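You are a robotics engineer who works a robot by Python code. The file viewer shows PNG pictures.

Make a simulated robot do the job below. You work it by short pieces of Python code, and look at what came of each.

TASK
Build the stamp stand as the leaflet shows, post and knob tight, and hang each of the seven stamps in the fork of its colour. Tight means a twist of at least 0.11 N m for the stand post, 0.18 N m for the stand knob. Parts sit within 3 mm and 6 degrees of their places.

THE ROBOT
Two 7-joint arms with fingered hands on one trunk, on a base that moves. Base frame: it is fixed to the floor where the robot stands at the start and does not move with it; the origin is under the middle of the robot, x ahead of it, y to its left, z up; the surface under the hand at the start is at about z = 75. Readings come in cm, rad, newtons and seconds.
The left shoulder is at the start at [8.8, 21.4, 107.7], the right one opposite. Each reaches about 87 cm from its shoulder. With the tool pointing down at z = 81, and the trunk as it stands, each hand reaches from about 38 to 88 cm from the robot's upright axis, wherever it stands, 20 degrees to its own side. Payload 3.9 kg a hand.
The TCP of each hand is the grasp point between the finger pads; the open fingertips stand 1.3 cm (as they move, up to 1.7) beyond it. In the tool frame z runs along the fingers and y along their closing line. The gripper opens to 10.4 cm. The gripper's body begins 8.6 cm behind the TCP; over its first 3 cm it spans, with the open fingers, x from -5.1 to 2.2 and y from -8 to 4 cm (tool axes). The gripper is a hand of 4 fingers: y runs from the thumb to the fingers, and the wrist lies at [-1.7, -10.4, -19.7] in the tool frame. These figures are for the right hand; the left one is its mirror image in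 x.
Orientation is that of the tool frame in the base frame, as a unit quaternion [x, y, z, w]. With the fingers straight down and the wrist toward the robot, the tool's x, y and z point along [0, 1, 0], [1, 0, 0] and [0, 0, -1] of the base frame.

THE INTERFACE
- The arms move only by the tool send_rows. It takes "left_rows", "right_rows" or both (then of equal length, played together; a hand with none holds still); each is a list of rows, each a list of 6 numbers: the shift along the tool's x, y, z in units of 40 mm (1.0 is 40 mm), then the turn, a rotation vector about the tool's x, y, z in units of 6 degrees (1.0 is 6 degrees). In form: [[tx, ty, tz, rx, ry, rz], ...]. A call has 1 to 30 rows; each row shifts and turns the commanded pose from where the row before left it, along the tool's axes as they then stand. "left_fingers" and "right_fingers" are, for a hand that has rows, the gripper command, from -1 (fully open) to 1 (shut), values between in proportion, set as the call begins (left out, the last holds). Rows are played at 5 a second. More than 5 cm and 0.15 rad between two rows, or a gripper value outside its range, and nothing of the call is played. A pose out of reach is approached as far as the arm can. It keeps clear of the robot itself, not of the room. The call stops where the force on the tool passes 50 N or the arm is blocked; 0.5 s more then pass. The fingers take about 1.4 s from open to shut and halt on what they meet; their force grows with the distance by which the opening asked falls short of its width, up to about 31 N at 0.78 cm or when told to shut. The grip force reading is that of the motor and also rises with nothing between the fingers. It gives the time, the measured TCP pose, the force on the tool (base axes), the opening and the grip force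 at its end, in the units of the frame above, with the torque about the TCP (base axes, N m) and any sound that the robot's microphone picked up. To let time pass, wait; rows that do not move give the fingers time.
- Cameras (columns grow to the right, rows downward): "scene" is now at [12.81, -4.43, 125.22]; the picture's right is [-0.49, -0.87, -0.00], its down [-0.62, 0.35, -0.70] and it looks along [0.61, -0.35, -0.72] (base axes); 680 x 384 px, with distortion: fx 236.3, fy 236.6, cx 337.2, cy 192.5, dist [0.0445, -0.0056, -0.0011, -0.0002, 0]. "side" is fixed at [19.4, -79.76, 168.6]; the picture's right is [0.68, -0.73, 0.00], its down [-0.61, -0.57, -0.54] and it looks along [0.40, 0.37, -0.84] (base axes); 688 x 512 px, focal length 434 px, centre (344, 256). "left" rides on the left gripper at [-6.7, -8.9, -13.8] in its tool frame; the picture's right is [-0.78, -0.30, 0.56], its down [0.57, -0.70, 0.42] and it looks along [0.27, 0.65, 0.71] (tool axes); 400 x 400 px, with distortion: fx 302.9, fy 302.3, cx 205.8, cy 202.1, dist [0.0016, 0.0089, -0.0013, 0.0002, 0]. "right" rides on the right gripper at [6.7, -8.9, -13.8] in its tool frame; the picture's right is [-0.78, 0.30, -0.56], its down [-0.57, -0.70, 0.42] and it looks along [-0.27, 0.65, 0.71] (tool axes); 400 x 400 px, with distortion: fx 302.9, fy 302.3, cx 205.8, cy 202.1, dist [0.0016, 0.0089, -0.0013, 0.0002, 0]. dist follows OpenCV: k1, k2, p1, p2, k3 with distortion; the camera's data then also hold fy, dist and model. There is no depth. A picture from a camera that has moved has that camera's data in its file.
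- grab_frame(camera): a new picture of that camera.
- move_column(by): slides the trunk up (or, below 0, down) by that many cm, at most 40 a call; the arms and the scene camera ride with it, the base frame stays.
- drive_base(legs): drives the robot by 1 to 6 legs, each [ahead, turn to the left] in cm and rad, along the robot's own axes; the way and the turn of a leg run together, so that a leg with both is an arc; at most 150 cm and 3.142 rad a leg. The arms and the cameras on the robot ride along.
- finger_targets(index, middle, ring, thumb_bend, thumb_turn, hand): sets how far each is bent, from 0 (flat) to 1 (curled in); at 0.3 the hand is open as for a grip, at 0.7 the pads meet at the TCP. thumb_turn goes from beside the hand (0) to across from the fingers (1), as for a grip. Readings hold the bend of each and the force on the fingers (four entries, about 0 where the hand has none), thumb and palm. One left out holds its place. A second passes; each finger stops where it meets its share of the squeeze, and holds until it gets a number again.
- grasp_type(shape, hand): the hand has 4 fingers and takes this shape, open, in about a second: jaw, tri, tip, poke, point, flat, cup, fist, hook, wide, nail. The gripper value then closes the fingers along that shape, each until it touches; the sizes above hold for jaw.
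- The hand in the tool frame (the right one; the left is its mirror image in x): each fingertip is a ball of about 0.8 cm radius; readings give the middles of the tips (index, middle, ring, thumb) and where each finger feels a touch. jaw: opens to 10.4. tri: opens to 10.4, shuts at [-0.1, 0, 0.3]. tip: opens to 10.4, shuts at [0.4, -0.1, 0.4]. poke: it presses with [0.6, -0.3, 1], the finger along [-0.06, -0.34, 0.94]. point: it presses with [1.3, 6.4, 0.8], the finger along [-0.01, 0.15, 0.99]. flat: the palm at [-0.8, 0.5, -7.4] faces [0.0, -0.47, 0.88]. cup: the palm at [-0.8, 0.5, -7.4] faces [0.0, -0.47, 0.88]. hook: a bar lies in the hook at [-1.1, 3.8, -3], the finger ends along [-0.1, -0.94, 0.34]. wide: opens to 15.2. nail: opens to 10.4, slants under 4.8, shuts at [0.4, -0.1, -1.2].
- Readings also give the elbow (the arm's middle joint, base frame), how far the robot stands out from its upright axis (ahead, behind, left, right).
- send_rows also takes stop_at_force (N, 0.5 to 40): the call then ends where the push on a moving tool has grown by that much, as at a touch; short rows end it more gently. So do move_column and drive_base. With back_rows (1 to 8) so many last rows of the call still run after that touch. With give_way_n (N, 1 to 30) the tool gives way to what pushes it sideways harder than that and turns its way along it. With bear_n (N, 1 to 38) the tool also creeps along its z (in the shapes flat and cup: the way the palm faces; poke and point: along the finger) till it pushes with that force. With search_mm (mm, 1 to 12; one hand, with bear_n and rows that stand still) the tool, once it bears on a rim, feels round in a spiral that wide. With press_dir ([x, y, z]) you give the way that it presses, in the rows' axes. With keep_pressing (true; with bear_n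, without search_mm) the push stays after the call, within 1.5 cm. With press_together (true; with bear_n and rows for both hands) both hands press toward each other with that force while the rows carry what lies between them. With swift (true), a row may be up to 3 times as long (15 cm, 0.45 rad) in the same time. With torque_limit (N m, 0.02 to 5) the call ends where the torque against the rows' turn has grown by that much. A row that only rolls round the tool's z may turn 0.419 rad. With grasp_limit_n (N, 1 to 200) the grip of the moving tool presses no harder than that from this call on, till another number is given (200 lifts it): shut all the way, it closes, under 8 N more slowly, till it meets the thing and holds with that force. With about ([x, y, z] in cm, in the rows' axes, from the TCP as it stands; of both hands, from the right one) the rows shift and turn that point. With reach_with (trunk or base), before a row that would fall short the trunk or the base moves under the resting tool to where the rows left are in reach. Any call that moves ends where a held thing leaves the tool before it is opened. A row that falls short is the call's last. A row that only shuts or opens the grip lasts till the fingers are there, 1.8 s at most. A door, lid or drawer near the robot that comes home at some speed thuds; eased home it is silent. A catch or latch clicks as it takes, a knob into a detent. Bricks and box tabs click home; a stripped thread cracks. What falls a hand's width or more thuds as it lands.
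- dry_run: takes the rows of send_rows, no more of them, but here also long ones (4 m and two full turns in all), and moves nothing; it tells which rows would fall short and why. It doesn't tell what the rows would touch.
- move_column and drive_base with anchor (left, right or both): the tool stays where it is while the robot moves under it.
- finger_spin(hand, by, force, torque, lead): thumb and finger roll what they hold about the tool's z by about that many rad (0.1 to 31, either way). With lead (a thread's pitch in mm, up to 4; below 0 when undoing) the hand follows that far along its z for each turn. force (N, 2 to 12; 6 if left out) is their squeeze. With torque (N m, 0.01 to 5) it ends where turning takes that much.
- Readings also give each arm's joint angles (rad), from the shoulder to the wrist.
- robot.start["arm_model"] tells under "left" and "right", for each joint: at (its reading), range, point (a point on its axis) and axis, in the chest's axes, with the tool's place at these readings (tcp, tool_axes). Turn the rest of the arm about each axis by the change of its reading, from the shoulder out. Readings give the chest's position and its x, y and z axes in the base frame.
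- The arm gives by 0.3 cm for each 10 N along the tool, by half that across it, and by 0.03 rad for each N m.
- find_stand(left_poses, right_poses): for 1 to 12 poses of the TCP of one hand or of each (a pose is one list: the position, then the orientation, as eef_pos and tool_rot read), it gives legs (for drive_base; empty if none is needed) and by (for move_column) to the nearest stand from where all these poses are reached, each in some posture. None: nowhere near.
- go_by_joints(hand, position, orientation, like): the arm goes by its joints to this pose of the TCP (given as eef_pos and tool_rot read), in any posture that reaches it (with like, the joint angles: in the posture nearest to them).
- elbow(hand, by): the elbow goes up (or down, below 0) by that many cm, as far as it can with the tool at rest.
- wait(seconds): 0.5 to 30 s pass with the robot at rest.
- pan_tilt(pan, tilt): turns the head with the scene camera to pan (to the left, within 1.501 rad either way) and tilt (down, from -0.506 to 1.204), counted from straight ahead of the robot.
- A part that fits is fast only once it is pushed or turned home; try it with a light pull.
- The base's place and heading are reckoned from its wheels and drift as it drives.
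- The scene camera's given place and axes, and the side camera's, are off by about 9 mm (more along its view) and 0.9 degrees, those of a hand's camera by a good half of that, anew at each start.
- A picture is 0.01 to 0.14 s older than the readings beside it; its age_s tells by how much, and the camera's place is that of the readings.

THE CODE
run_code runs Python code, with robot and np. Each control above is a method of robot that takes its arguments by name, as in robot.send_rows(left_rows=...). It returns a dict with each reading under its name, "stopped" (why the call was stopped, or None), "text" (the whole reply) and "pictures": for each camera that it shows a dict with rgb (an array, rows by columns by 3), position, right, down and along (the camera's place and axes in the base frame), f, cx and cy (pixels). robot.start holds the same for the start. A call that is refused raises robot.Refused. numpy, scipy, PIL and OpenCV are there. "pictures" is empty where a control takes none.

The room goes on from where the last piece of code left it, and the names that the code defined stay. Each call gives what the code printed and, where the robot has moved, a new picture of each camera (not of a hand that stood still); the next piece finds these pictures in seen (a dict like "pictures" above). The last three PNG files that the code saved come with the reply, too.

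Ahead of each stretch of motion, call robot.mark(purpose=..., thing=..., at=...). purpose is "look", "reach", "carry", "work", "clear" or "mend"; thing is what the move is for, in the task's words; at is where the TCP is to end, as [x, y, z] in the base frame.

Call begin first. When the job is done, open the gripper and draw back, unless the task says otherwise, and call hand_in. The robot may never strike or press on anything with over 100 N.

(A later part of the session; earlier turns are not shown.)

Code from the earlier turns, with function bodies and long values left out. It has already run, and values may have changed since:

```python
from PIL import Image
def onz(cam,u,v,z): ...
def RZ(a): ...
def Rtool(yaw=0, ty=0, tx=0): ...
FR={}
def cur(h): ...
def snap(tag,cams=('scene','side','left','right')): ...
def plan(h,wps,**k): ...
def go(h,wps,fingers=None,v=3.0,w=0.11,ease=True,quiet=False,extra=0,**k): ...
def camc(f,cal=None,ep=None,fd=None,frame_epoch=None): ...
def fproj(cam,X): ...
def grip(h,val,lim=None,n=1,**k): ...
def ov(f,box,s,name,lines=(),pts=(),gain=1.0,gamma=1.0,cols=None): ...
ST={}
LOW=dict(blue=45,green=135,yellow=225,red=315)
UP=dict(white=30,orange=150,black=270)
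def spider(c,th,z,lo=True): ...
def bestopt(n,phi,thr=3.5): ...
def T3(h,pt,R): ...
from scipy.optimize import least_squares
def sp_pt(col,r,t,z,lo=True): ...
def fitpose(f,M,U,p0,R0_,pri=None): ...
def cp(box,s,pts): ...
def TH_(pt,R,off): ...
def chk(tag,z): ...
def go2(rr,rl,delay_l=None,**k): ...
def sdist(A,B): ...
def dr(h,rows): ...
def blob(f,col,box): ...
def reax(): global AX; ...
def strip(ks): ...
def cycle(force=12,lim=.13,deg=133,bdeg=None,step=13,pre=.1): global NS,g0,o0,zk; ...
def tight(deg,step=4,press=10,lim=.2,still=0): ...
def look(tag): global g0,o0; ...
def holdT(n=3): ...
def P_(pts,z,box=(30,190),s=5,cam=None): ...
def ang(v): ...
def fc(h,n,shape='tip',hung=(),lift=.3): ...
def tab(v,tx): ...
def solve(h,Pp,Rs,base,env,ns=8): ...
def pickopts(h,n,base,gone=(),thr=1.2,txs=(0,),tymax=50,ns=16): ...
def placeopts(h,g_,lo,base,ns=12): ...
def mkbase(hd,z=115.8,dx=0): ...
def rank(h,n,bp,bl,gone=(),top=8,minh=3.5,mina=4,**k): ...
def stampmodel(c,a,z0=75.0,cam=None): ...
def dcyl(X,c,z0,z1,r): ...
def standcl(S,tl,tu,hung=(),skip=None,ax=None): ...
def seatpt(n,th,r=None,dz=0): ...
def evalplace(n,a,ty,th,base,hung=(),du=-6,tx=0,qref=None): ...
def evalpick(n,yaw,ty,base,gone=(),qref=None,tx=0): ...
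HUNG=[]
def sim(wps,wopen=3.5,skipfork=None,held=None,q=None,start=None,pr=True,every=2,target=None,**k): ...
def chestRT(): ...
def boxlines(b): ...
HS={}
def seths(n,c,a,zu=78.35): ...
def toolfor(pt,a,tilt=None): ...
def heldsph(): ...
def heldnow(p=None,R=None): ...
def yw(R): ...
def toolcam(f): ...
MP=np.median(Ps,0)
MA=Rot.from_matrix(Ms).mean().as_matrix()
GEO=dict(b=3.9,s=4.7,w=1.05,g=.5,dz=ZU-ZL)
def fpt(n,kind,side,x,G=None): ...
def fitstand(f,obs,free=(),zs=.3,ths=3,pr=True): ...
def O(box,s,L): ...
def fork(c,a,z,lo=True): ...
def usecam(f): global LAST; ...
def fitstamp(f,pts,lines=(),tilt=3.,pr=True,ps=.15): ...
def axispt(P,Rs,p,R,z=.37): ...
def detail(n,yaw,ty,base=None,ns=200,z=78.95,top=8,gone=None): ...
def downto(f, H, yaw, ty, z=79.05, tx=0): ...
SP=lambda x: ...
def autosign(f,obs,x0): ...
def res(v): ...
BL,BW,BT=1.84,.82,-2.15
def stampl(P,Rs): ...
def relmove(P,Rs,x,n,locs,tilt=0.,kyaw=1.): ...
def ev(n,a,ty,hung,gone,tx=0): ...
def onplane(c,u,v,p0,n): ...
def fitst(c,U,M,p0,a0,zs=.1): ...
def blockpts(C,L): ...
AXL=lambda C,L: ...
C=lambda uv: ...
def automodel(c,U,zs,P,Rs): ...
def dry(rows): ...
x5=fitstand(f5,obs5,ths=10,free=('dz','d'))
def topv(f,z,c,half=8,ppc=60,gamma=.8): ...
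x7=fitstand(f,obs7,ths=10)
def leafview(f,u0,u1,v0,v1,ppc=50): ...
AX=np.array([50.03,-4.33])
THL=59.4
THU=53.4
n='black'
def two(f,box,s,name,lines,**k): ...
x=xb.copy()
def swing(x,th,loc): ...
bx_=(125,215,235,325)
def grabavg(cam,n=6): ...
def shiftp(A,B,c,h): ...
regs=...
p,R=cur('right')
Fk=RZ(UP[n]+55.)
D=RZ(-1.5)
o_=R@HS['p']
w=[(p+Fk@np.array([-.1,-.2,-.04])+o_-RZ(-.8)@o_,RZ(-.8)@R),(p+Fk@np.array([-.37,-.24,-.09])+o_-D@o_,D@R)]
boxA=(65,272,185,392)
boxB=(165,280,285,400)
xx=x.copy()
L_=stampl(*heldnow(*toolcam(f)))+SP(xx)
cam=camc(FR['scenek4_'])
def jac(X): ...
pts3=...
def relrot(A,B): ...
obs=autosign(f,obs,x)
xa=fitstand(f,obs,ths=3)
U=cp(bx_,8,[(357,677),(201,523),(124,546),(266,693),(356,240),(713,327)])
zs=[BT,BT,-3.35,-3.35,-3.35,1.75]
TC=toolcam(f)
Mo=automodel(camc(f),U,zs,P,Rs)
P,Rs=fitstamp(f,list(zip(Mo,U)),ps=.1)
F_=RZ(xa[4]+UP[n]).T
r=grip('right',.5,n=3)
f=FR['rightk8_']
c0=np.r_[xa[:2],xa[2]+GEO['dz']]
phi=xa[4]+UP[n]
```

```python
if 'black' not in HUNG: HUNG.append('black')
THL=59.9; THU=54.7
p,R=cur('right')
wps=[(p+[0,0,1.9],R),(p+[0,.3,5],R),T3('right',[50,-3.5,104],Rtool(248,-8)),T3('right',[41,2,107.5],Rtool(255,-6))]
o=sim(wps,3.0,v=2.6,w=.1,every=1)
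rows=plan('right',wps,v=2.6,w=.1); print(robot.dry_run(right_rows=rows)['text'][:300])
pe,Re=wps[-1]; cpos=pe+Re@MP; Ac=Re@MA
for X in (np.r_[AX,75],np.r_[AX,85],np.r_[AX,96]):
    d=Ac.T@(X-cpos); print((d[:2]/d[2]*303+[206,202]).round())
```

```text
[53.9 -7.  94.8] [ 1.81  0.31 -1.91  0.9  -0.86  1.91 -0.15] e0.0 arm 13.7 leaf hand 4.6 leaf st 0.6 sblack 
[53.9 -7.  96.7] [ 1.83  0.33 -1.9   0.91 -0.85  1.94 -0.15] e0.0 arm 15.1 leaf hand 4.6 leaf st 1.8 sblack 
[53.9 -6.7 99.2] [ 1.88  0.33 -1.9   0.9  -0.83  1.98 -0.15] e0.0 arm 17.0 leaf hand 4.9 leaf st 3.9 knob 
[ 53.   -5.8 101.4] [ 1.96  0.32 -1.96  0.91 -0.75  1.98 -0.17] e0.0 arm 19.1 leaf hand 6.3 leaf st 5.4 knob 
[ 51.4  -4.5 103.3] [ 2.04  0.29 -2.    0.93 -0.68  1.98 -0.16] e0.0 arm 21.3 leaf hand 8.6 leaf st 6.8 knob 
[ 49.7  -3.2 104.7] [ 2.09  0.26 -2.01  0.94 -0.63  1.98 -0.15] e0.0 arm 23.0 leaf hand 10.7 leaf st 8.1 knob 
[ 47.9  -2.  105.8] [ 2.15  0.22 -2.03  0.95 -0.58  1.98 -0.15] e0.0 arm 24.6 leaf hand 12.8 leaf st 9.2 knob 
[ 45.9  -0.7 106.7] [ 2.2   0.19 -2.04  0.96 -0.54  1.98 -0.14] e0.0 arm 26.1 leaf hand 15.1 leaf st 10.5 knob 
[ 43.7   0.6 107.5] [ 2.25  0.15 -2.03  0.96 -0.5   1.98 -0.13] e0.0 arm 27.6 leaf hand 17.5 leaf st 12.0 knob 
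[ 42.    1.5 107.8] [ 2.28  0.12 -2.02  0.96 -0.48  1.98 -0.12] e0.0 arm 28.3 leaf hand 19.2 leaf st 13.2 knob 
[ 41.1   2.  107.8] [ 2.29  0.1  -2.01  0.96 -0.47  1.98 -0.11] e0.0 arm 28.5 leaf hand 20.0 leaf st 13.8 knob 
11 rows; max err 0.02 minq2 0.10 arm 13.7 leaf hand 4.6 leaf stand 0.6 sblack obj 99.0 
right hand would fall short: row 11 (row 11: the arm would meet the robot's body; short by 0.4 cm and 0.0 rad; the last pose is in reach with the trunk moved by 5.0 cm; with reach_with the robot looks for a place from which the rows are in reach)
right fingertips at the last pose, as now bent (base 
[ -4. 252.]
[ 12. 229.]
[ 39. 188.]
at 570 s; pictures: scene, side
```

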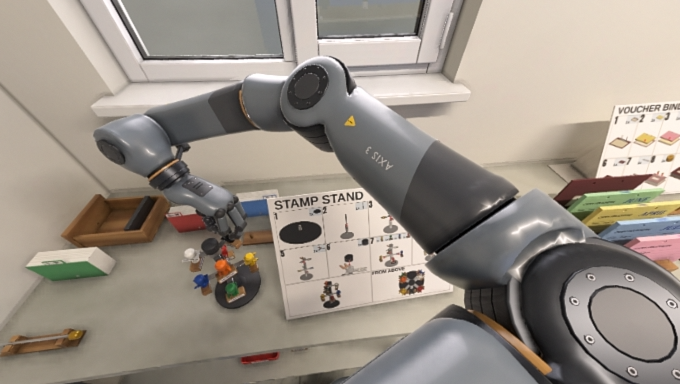

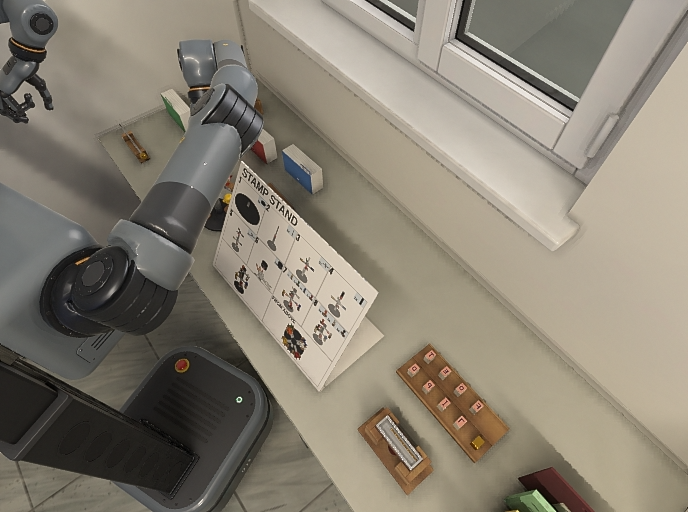

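```python
for pos,yaw_,ty_ in (([46,-2,107],245,6),([46,-3,107.5],235,8),([44,-3,107],250,12),([47,0,107],230,4),([45,-1,107],225,8),([48,-1,108],240,5)):
    wps=[(p+[0,0,1.9],R),(p+[0,.3,5],R),T3('right',[51.5,-5,103.5],Rtool((245+yaw_)/2,(ty_-10)/2)),T3('right',pos,Rtool(yaw_,ty_))]
    o=sim(wps,3.0,v=2.6,w=.1,pr=False)
    rows=plan('right',wps,v=2.6,w=.1); txt=robot.dry_run(right_rows=rows)['text'][:40]
    pe,Re=wps[-1]; cpos=pe+Re@MP; Ac=Re@MA
    print(pos,yaw_,ty_,txt.split('\n')[0],o[-1][2].round(2),o[-1][6],[((Ac.T@(X-cpos))[:2]/(Ac.T@(X-cpos))[2]*303+[206,202]).round() for X in (np.r_[AX,75],np.r_[AX,85],np.r_[AX,96])])
```

```text
9 rows; max err 0.02 minq2 0.21 arm 13.7 leaf hand 4.6 leaf stand 0.5 sblack obj 99.0 
[46, -2, 107] 245 6 every row is in reach [ 2.21  0.21 -1.96  1.03 -0.67  1.98  0.13] (np.float64(11.266191112399218), 'knob') [array([ 66., 324.]), array([ 78., 307.]), array([ 99., 278.])]
9 rows; max err 0.01 minq2 0.25 arm 13.7 leaf hand 4.6 leaf stand 0.5 sblack obj 99.0 
[46, -3, 107.5] 235 8 every row is in reach [ 2.21  0.25 -1.97  1.05 -0.6   1.98  0.3 ] (np.float64(11.756203506651808), 'knob') [array([ 70., 343.]), array([ 80., 328.]), array([ 98., 303.])]
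10 rows; max err 0.02 minq2 0.24 arm 13.7 leaf hand 4.6 leaf stand 0.5 sblack obj 99.0 
[44, -3, 107] 250 12 every row is in reach [ 2.23  0.24 -1.86  1.18 -0.79  1.97  0.22] (np.float64(11.908756296758947), 'knob') [array([ 73., 340.]), array([ 78., 322.]), array([ 87., 291.])]
10 rows; max err 0.02 minq2 0.10 arm 13.7 leaf hand 4.6 leaf stand 0.5 sblack obj 99.0 
[47, 0, 107] 230 4 every row is in reach [ 2.25  0.1  -2.21  0.86 -0.33  1.98  0.19] (np.float64(11.262947550491043), 'knob') [array([ 60., 312.]), array([ 73., 294.]), array([ 97., 262.])]
10 rows; max err 0.01 minq2 0.18 arm 13.7 leaf hand 4.6 leaf stand 0.5 sblack obj 99.0 
[45, -1, 107] 225 8 every row is in reach [ 2.17  0.18 -1.98  0.96 -0.5   1.98  0.46] (np.float64(11.795490906261804), 'knob') [array([ 57., 336.]), array([ 65., 320.]), array([ 78., 290.])]
9 rows; max err 0.02 minq2 0.11 arm 13.7 leaf hand 4.6 leaf stand 0.5 sblack obj 99.0 
[48, -1, 108] 240 5 every row is in reach [ 2.32  0.11 -2.25  0.9  -0.38  1.98 -0.  ] (np.float64(11.97946132512523), 'knob') [array([ 75., 317.]), array([ 90., 301.]), array([116., 272.])]
at 570 s; pictures: scene, side
```

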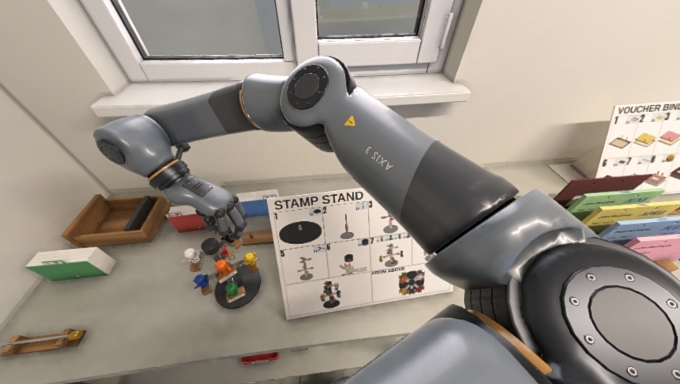

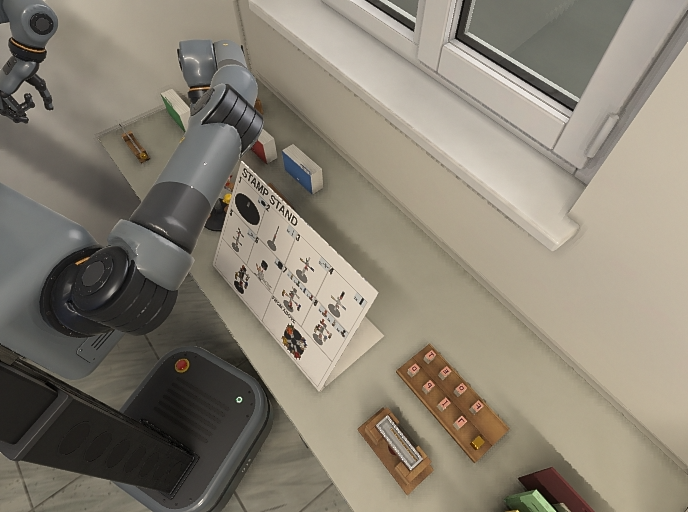

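```python
wps=[(p+[0,0,1.9],R),(p+[0,.2,5],R),T3('right',[51.5,-5,103.5],Rtool(245,-2)),T3('right',[46,-2,107.5],Rtool(245,6))]
rows=plan('right',wps,v=2.1,w=.09); txt=robot.dry_run(right_rows=rows)['text']; print(txt[:40], np.round(rows[:4],2))
if txt.startswith('every'):
    robot.mark(purpose='clear',thing='black stamp',at=[float(a) for a in wps[-1][0]])
    r=go('right',wps,v=2.1,w=.09)
    snap('z0'); f=FR['rightz0']=grabavg('right',8)
    two(f,(0,215,180,400),5,'a.png',SP(xa),gamma=.8)
```

```text
every row is in reach
right fingertips a [[-0.03  0.   -0.16  0.    0.    0.  ]
 [-0.06  0.   -0.34  0.    0.    0.  ]
 [-0.1  -0.02 -0.5   0.    0.    0.  ]
 [-0.14 -0.04 -0.46  0.01  0.27 -0.02]]
right t 572.5 pos [ 45.96  -2.11 108.  ] z [0.102, -0.039, -0.994] yaw -115.0 F [-0.4, 0.4, 0.5] T [-0.01, 0.01, 0.03] w 2.69 gf 0.1 stop None
   tips [[0.93, 2.08, 0.36], [-1.1, 2.02, 0.35], [-3.05, -0.68, -5.33], [-0.02, -2.17, 0.25]] ff [0.0, 0.1, 0.0, 0.0, 0.0, 0.1] q [2.211, 0.232, -1.929, 1.049, -0.686, 1.984, 0.143] chest [5.95, -21.19, 115.79]
Traceback (most recent call last):
  File "code333", line 7, in <module>
    two(f,(0,215,180,400),5,'a.png',SP(xa),gamma=.8)
    ~~~^^^^^^^^^^^^^^^^^^^^^^^^^^^^^^^^^^^^^^^^^^^^^
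  File "code322", line 8, in two
    ov(f,box,s,name,lines,**k); A=np.array(Image.open(name)); ov(f,box,s,name,**k); Image.fromarray(np.hstack([np.array(Image.open(name)),A])).save(name)
    ~~^^^^^^^^^^^^^^^^^^^^^^^^
  File "code19", line 10, in ov
    c=camc(f); im=c['rgb']
  File "code13", line 17, in camc
    d=(cal or CAL)[c['name']]
                   ~^^^^^^^^
KeyError: 'name'
at 572 s; pictures: scene, right, side
```

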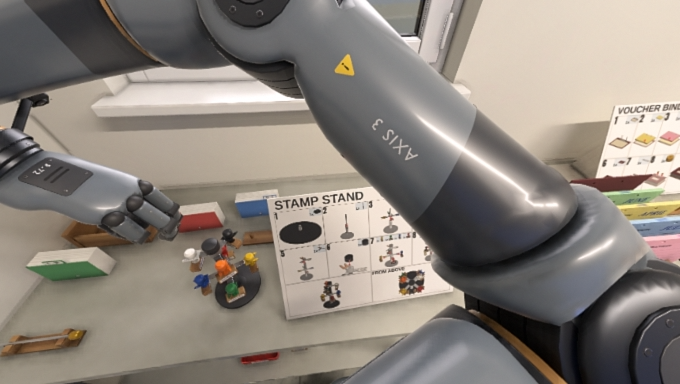

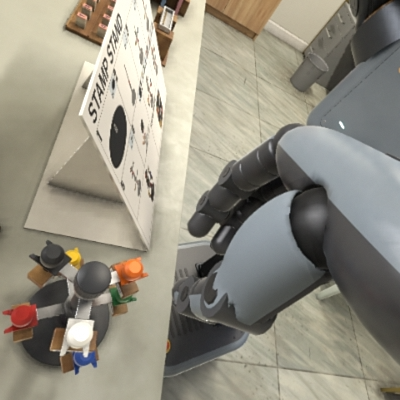

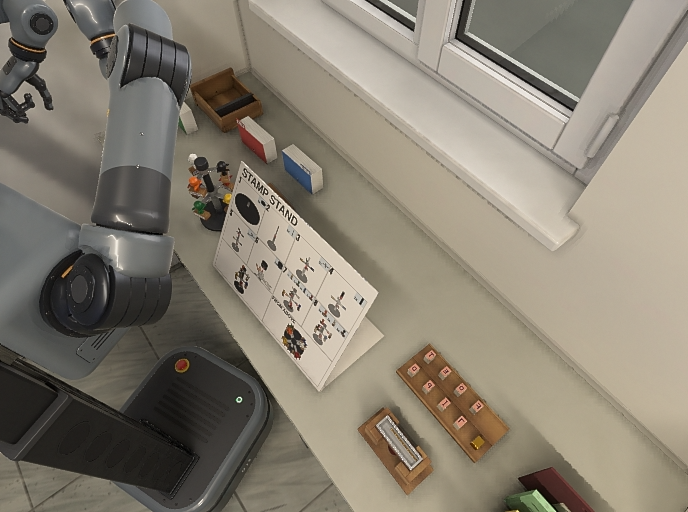

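```python
g=FR['rightz0']['rgb']; snap('z1'); f=FR['rightz1']; f['rgb']=g
box=(0,230,160,385); s=6
two(f,box,s,'a.png',SP(xa),gamma=.8)
ov(f,box,8,'b.png',gamma=.75)
Image.fromarray(np.hstack([FR['side0']['rgb'],FR['sidez1']['rgb']])).resize((2064,768),Image.LANCZOS).save('c.png')
```

```text
at 572 s; pictures: a.png, b.png
```

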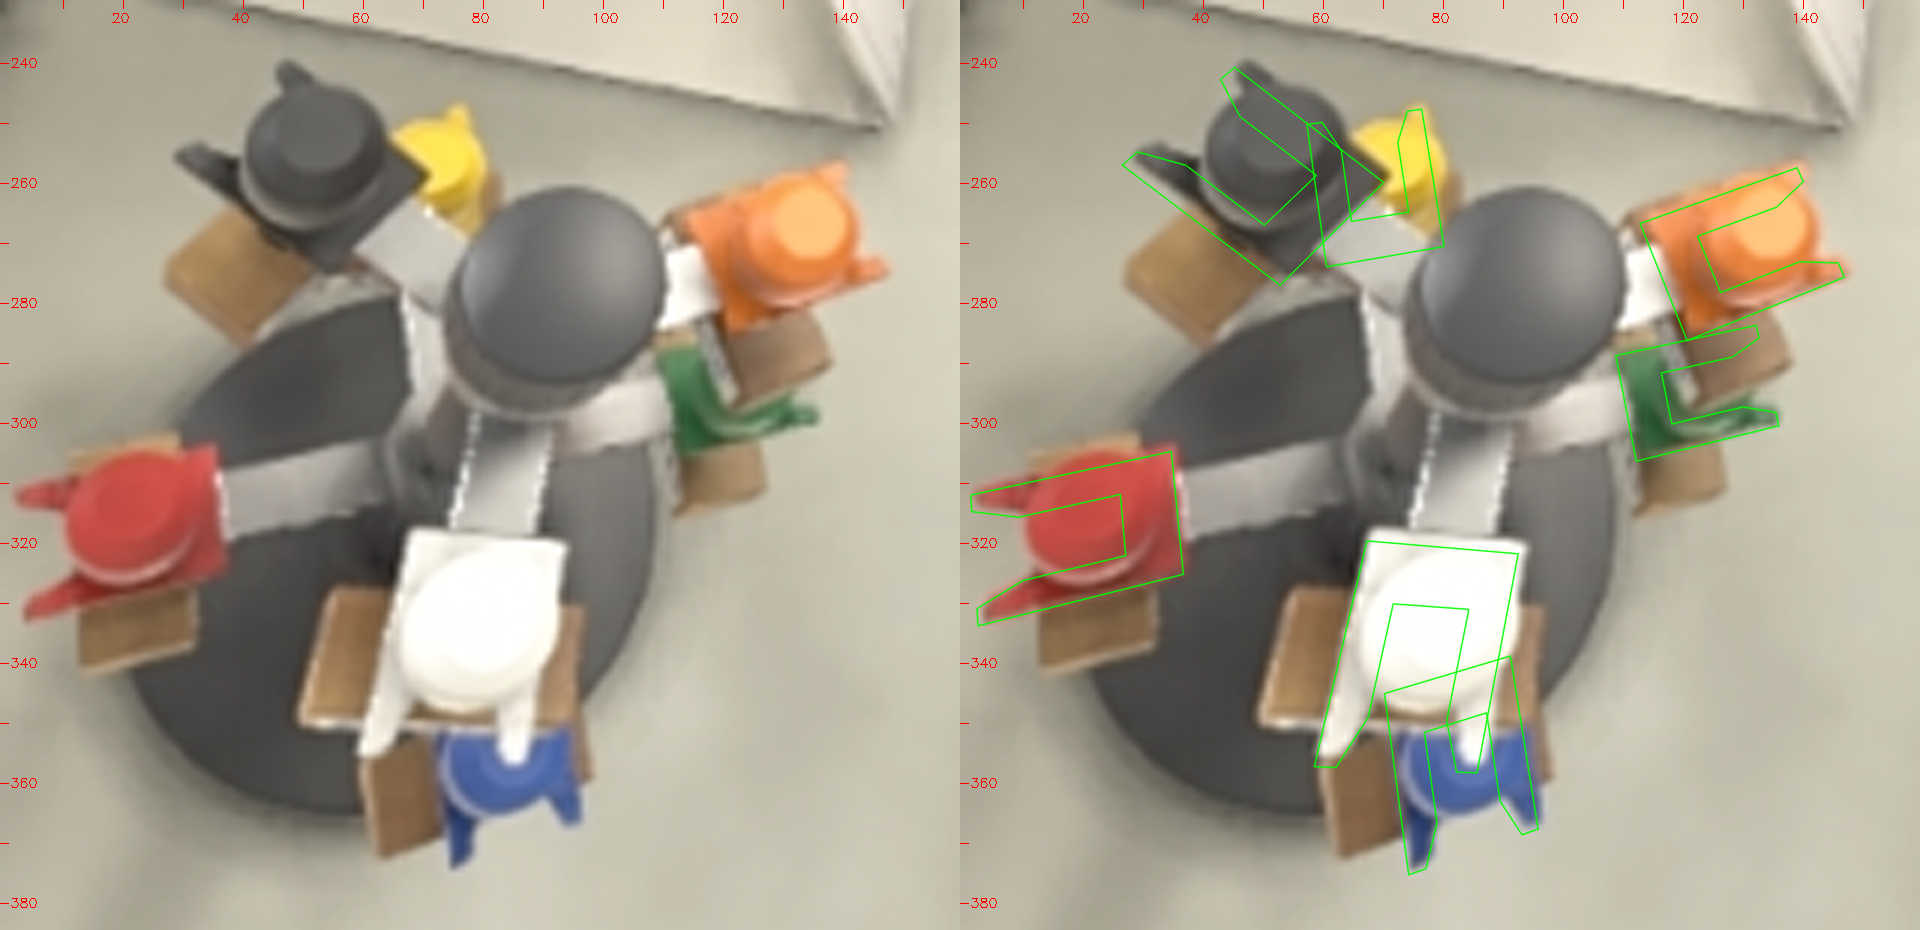

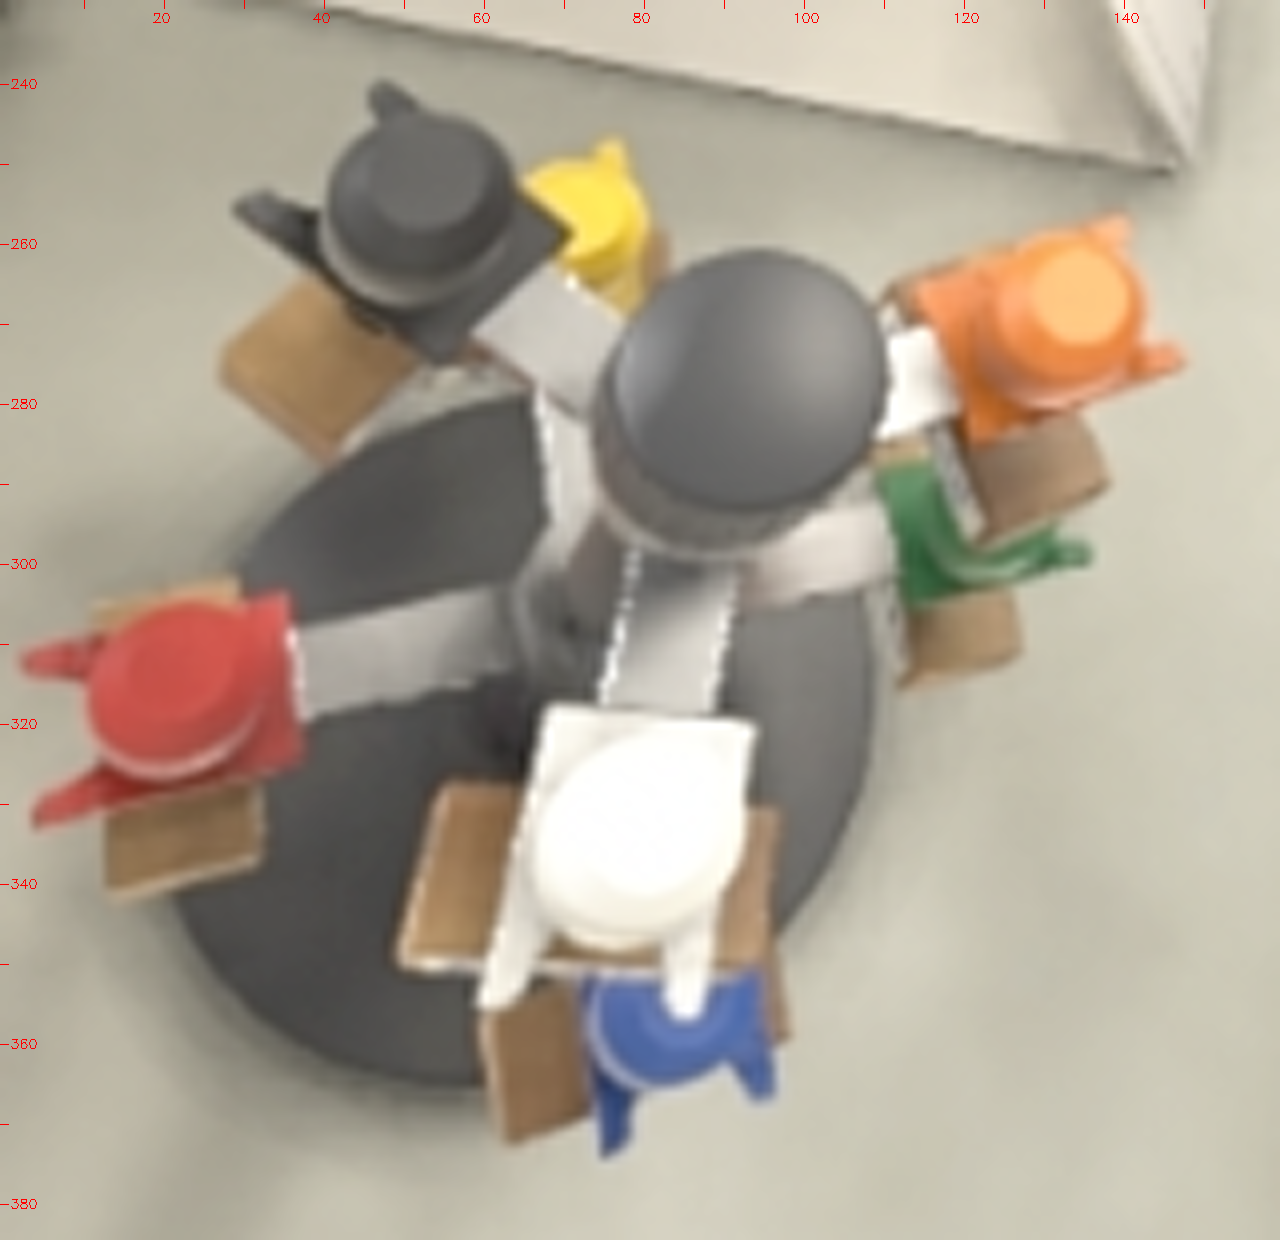

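```python
obs=O(box,8,[('black','b',1,(571,232)),('black','b',1,(436,363)),('orange','b',1,(912,287)),('orange','b',1,(972,441)),('white','b',1,(546,704)),('white','b',1,(757,722)),('red','b',1,(290,594)),('red','b',1,(303,760)),('green','b',1,(876,467)),('green','b',1,(904,608))])
obs=autosign(f,obs,xa); xz=fitstand(f,obs,ths=10); print('lag',xz[3]-xz[4])
Ls=[]
for m in ST:
    lo=m in LOW; phi=(LOW[m]+xz[3]) if lo else (UP[m]+xz[4]); c0=np.r_[xz[:2],xz[2]+(0 if lo else GEO['dz'])]
    l=stampl(c0+RZ(phi)@np.array([5.3 if lo else 4.3,0,0]),RZ(phi-90)); Ls+=[l[0],l[1],l[4]]
ov(f,box,8,'a.png',Ls,gamma=.8)
a0=FR['side0']['rgb'][40:512,80:620]; a1=FR['sidez1']['rgb'][40:512,80:620]
Image.fromarray(np.hstack([a0,a1])).resize((1890,826),Image.LANCZOS).save('d.png')
```

```text
x [50.14 -4.35 84.64 60.08 54.73] sd [0.02 0.04 0.13 0.39 0.34] res [ 0.  -0.  -0.3  0.6 -0.   0.   0.3  0.2  0.4  0.4 -0.9  0.3 -0.2 -0.3  0.2 -0.7  0.3 -0.4  0.2 -0.5]
lag 5.342138179324223
at 572 s; pictures: a.png, d.png
```

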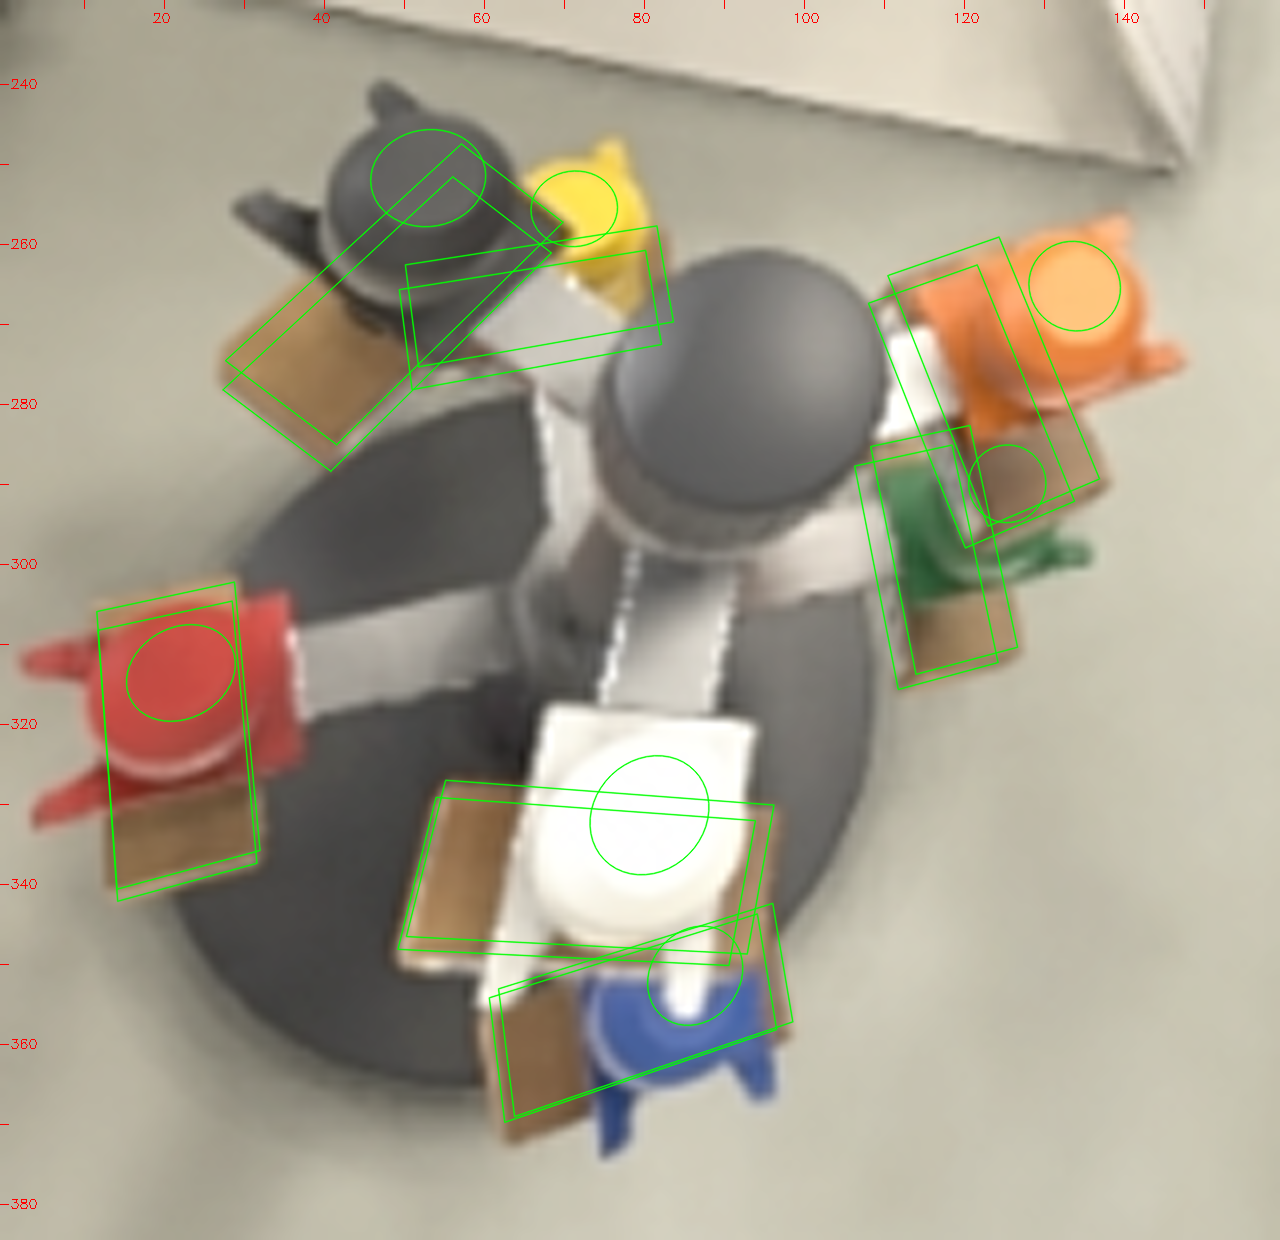

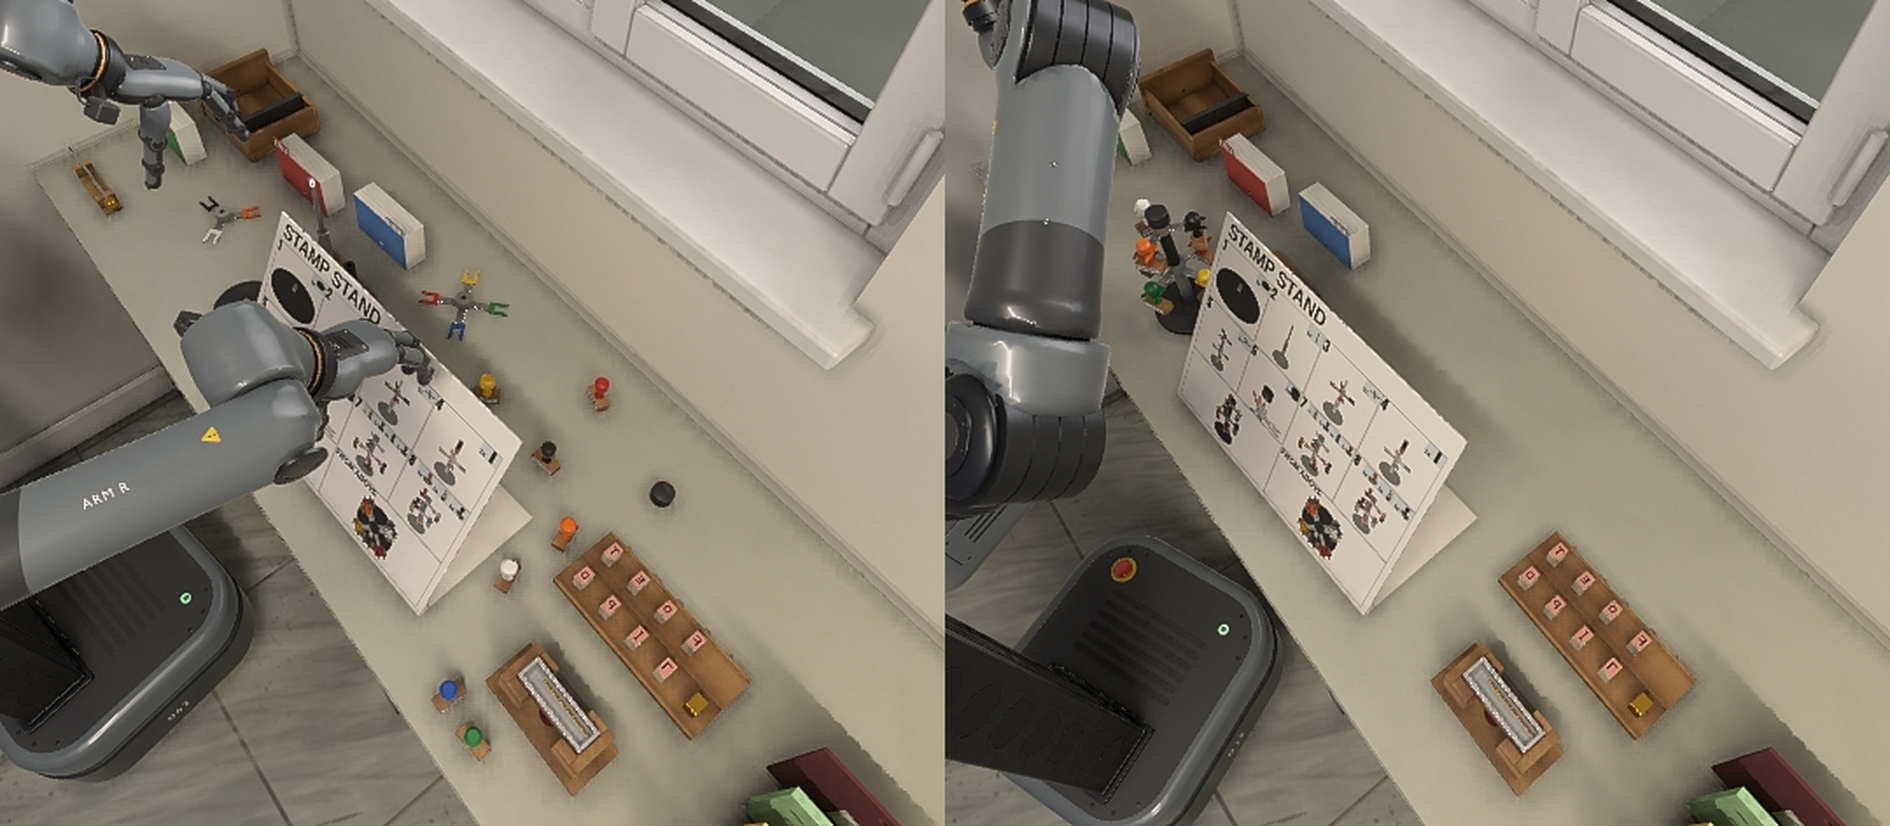

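```python
def seatl(m,xx,r_=None):
    lo=m in LOW; phi=(LOW[m]+xx[3]) if lo else (UP[m]+xx[4]); c0=np.r_[xx[:2],xx[2]+(0 if lo else GEO['dz'])]
    return stampl(c0+RZ(phi)@np.array([r_ or (5.3 if lo else 4.3),0,0]),RZ(phi-90))
l=seatl('blue',x7)
two(FR['righto7'],(10,325,95,400),11,'a.png',[l[0],l[1],l[2],l[3],l[4]]+SP(x7)[:4],gamma=.75)
l=seatl('blue',x5)
two(FR['righto5'],(0,325,85,400),11,'b.png',[l[0],l[1],l[2],l[3],l[4]]+SP(x5)[:4],gamma=.75)
Image.fromarray(FR['rightb7']['rgb']).resize((1000,1000),Image.LANCZOS).save('c.png')
```

```text
at 572 s; pictures: a.png, b.png, c.png
```

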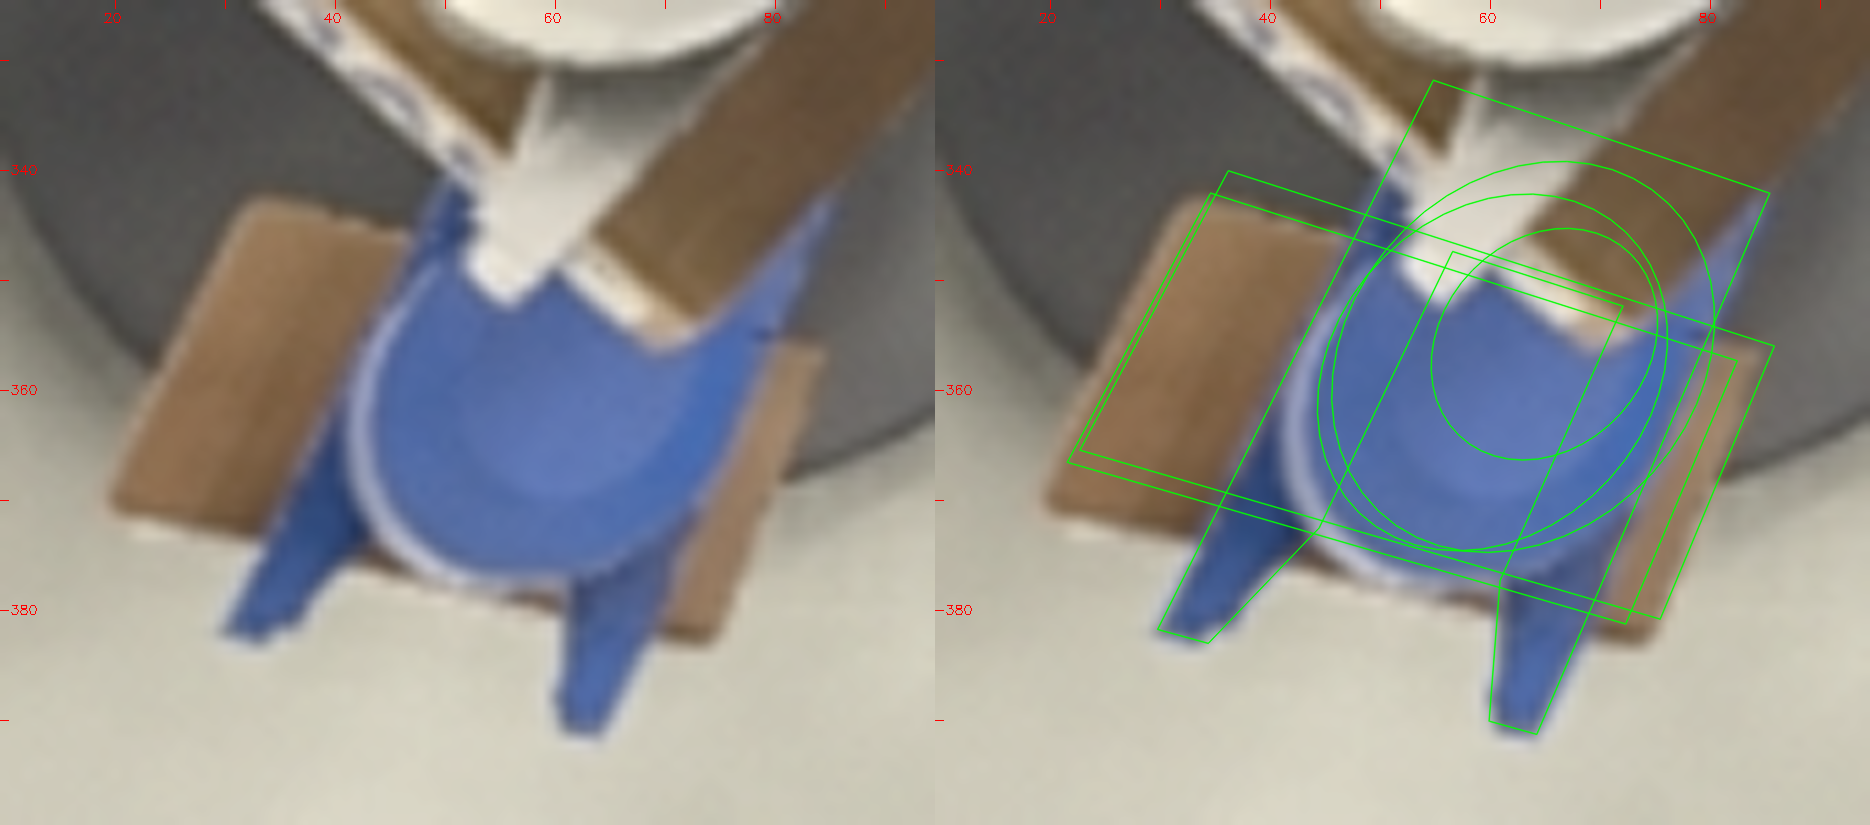

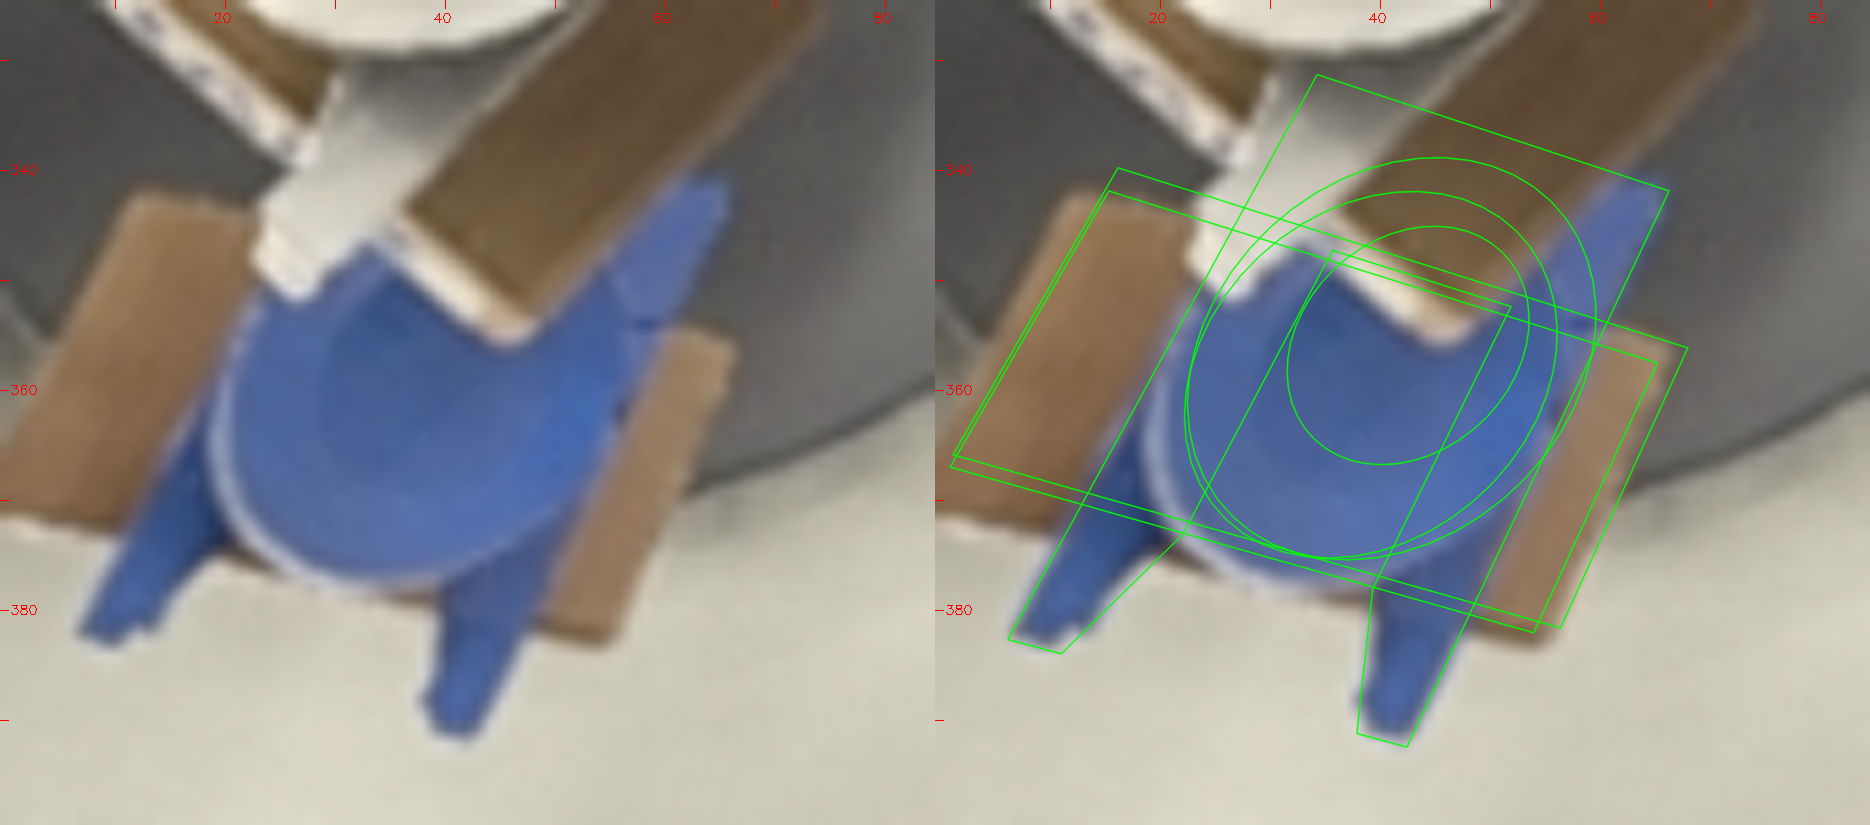

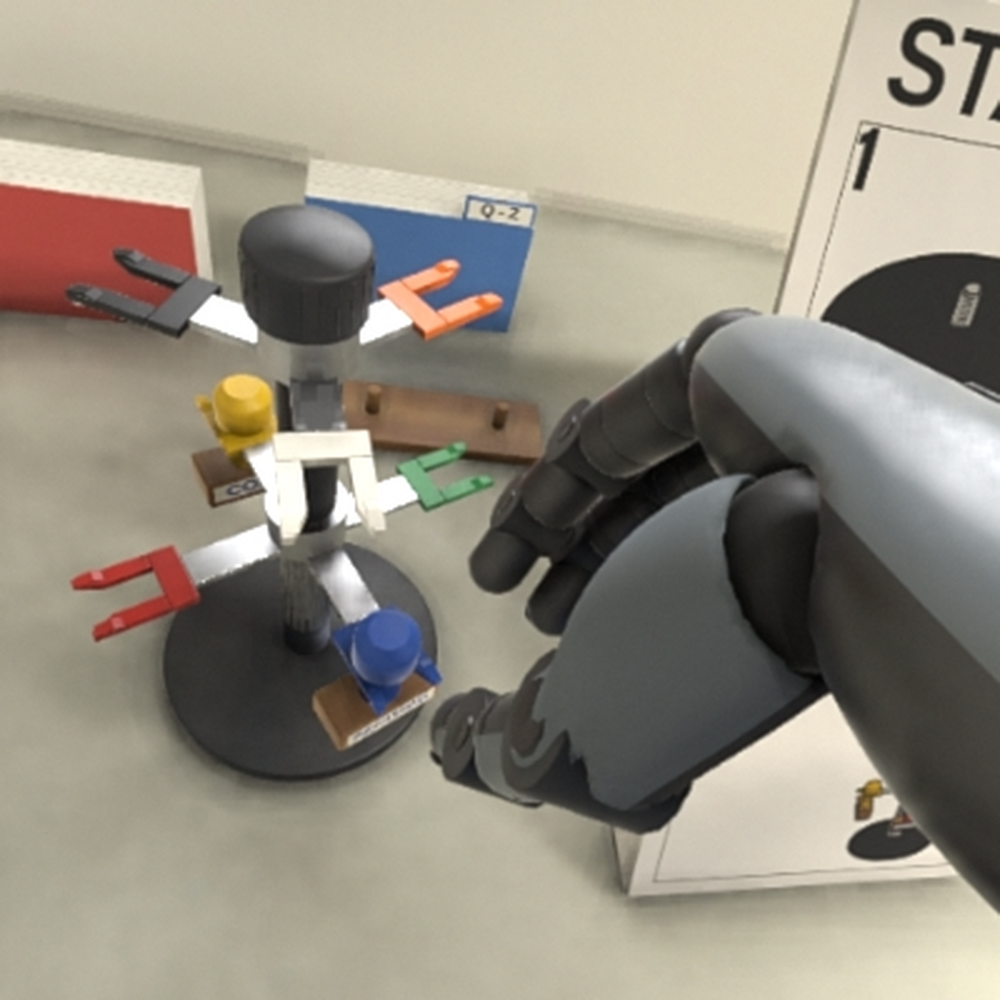

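```python
def local(f,xx,m,box,s,pts,z):
    lo=m in LOW; phi=(LOW[m]+xx[3]) if lo else (UP[m]+xx[4]); c0=np.r_[xx[:2],xx[2]+(0 if lo else GEO['dz'])]
    return np.array([RZ(phi).T@(onz(camc(f),u[0],u[1],c0[2]+z)-c0) for u in cp(box,s,pts)])[:,:2]
b7=(10,325,95,400); b5=(0,325,85,400)
B=local(FR['righto7'],x7,'blue',b7,11,[(247,197),(828,348),(712,648),(106,510)],BT); print(B.round(2),B.mean(0).round(2),np.degrees(np.arctan2(*((B[0]+B[3]-B[1]-B[2]))[::-1])))
print('tips',local(FR['righto7'],x7,'blue',b7,11,[(243,638),(581,735),(778,336)],0).round(2))
H=local(FR['righto7'],x7,'blue',b7,11,[(348,430),(385,530),(500,593),(640,545),(720,450),(400,300)],.9)
def circ(H):
    s_=least_squares(lambda v_:np.linalg.norm(H-v_[:2],axis=1)-v_[2],[H[:,0].mean(),0,1]); return s_.x.round(2)
print('head',circ(H))
B=local(FR['righto5'],x5,'blue',b5,11,[(133,190),(738,346),(612,648)],BT); print(B.round(2),((B[0]+B[2])/2).round(2))
print('tips',local(FR['righto5'],x5,'blue',b5,11,[(98,640),(452,736),(660,325),(728,182)],0).round(2))
H=local(FR['righto5'],x5,'blue',b5,11,[(208,440),(245,535),(360,592),(500,560),(600,450),(632,340),(255,300)],.9); print('head',circ(H))
# for comparison: red and white in the same picture
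b3=(0,220,130,400)
print('white',local(FR['righto7'],x7,'white',b3,6,[(293,371),(590,643),(430,820),(112,528)],BT).mean(0).round(2))
H=local(FR['righto7'],x7,'red',b3,6,[(56,190),(85,262),(150,292),(225,258),(256,180),(170,99),(90,128)],.9); print('red head',circ(H))
```

```text
[[ 4.69 -2.02]
 [ 4.51  1.77]
 [ 6.29  1.83]
 [ 6.46 -1.88]] [ 5.49 -0.07] -87.27445245149241
tips [[ 6.96 -0.96]
 [ 6.98  0.97]
 [ 4.8   1.11]]
head [ 5.5  -0.09  1.01]
[[ 4.67 -2.03]
 [ 4.49  1.75]
 [ 6.24  1.82]] [ 5.45 -0.11]
tips [[ 6.92 -0.96]
 [ 6.93  0.95]
 [ 4.76  1.02]
 [ 3.93  1.02]]
head [ 5.45 -0.09  1.03]
white [4.42 0.09]
red head [5.27 0.02 1.07]
at 572 s; pictures: none, as the robot has not moved
```

Request:
hand_in()

```text
Handed in.
```

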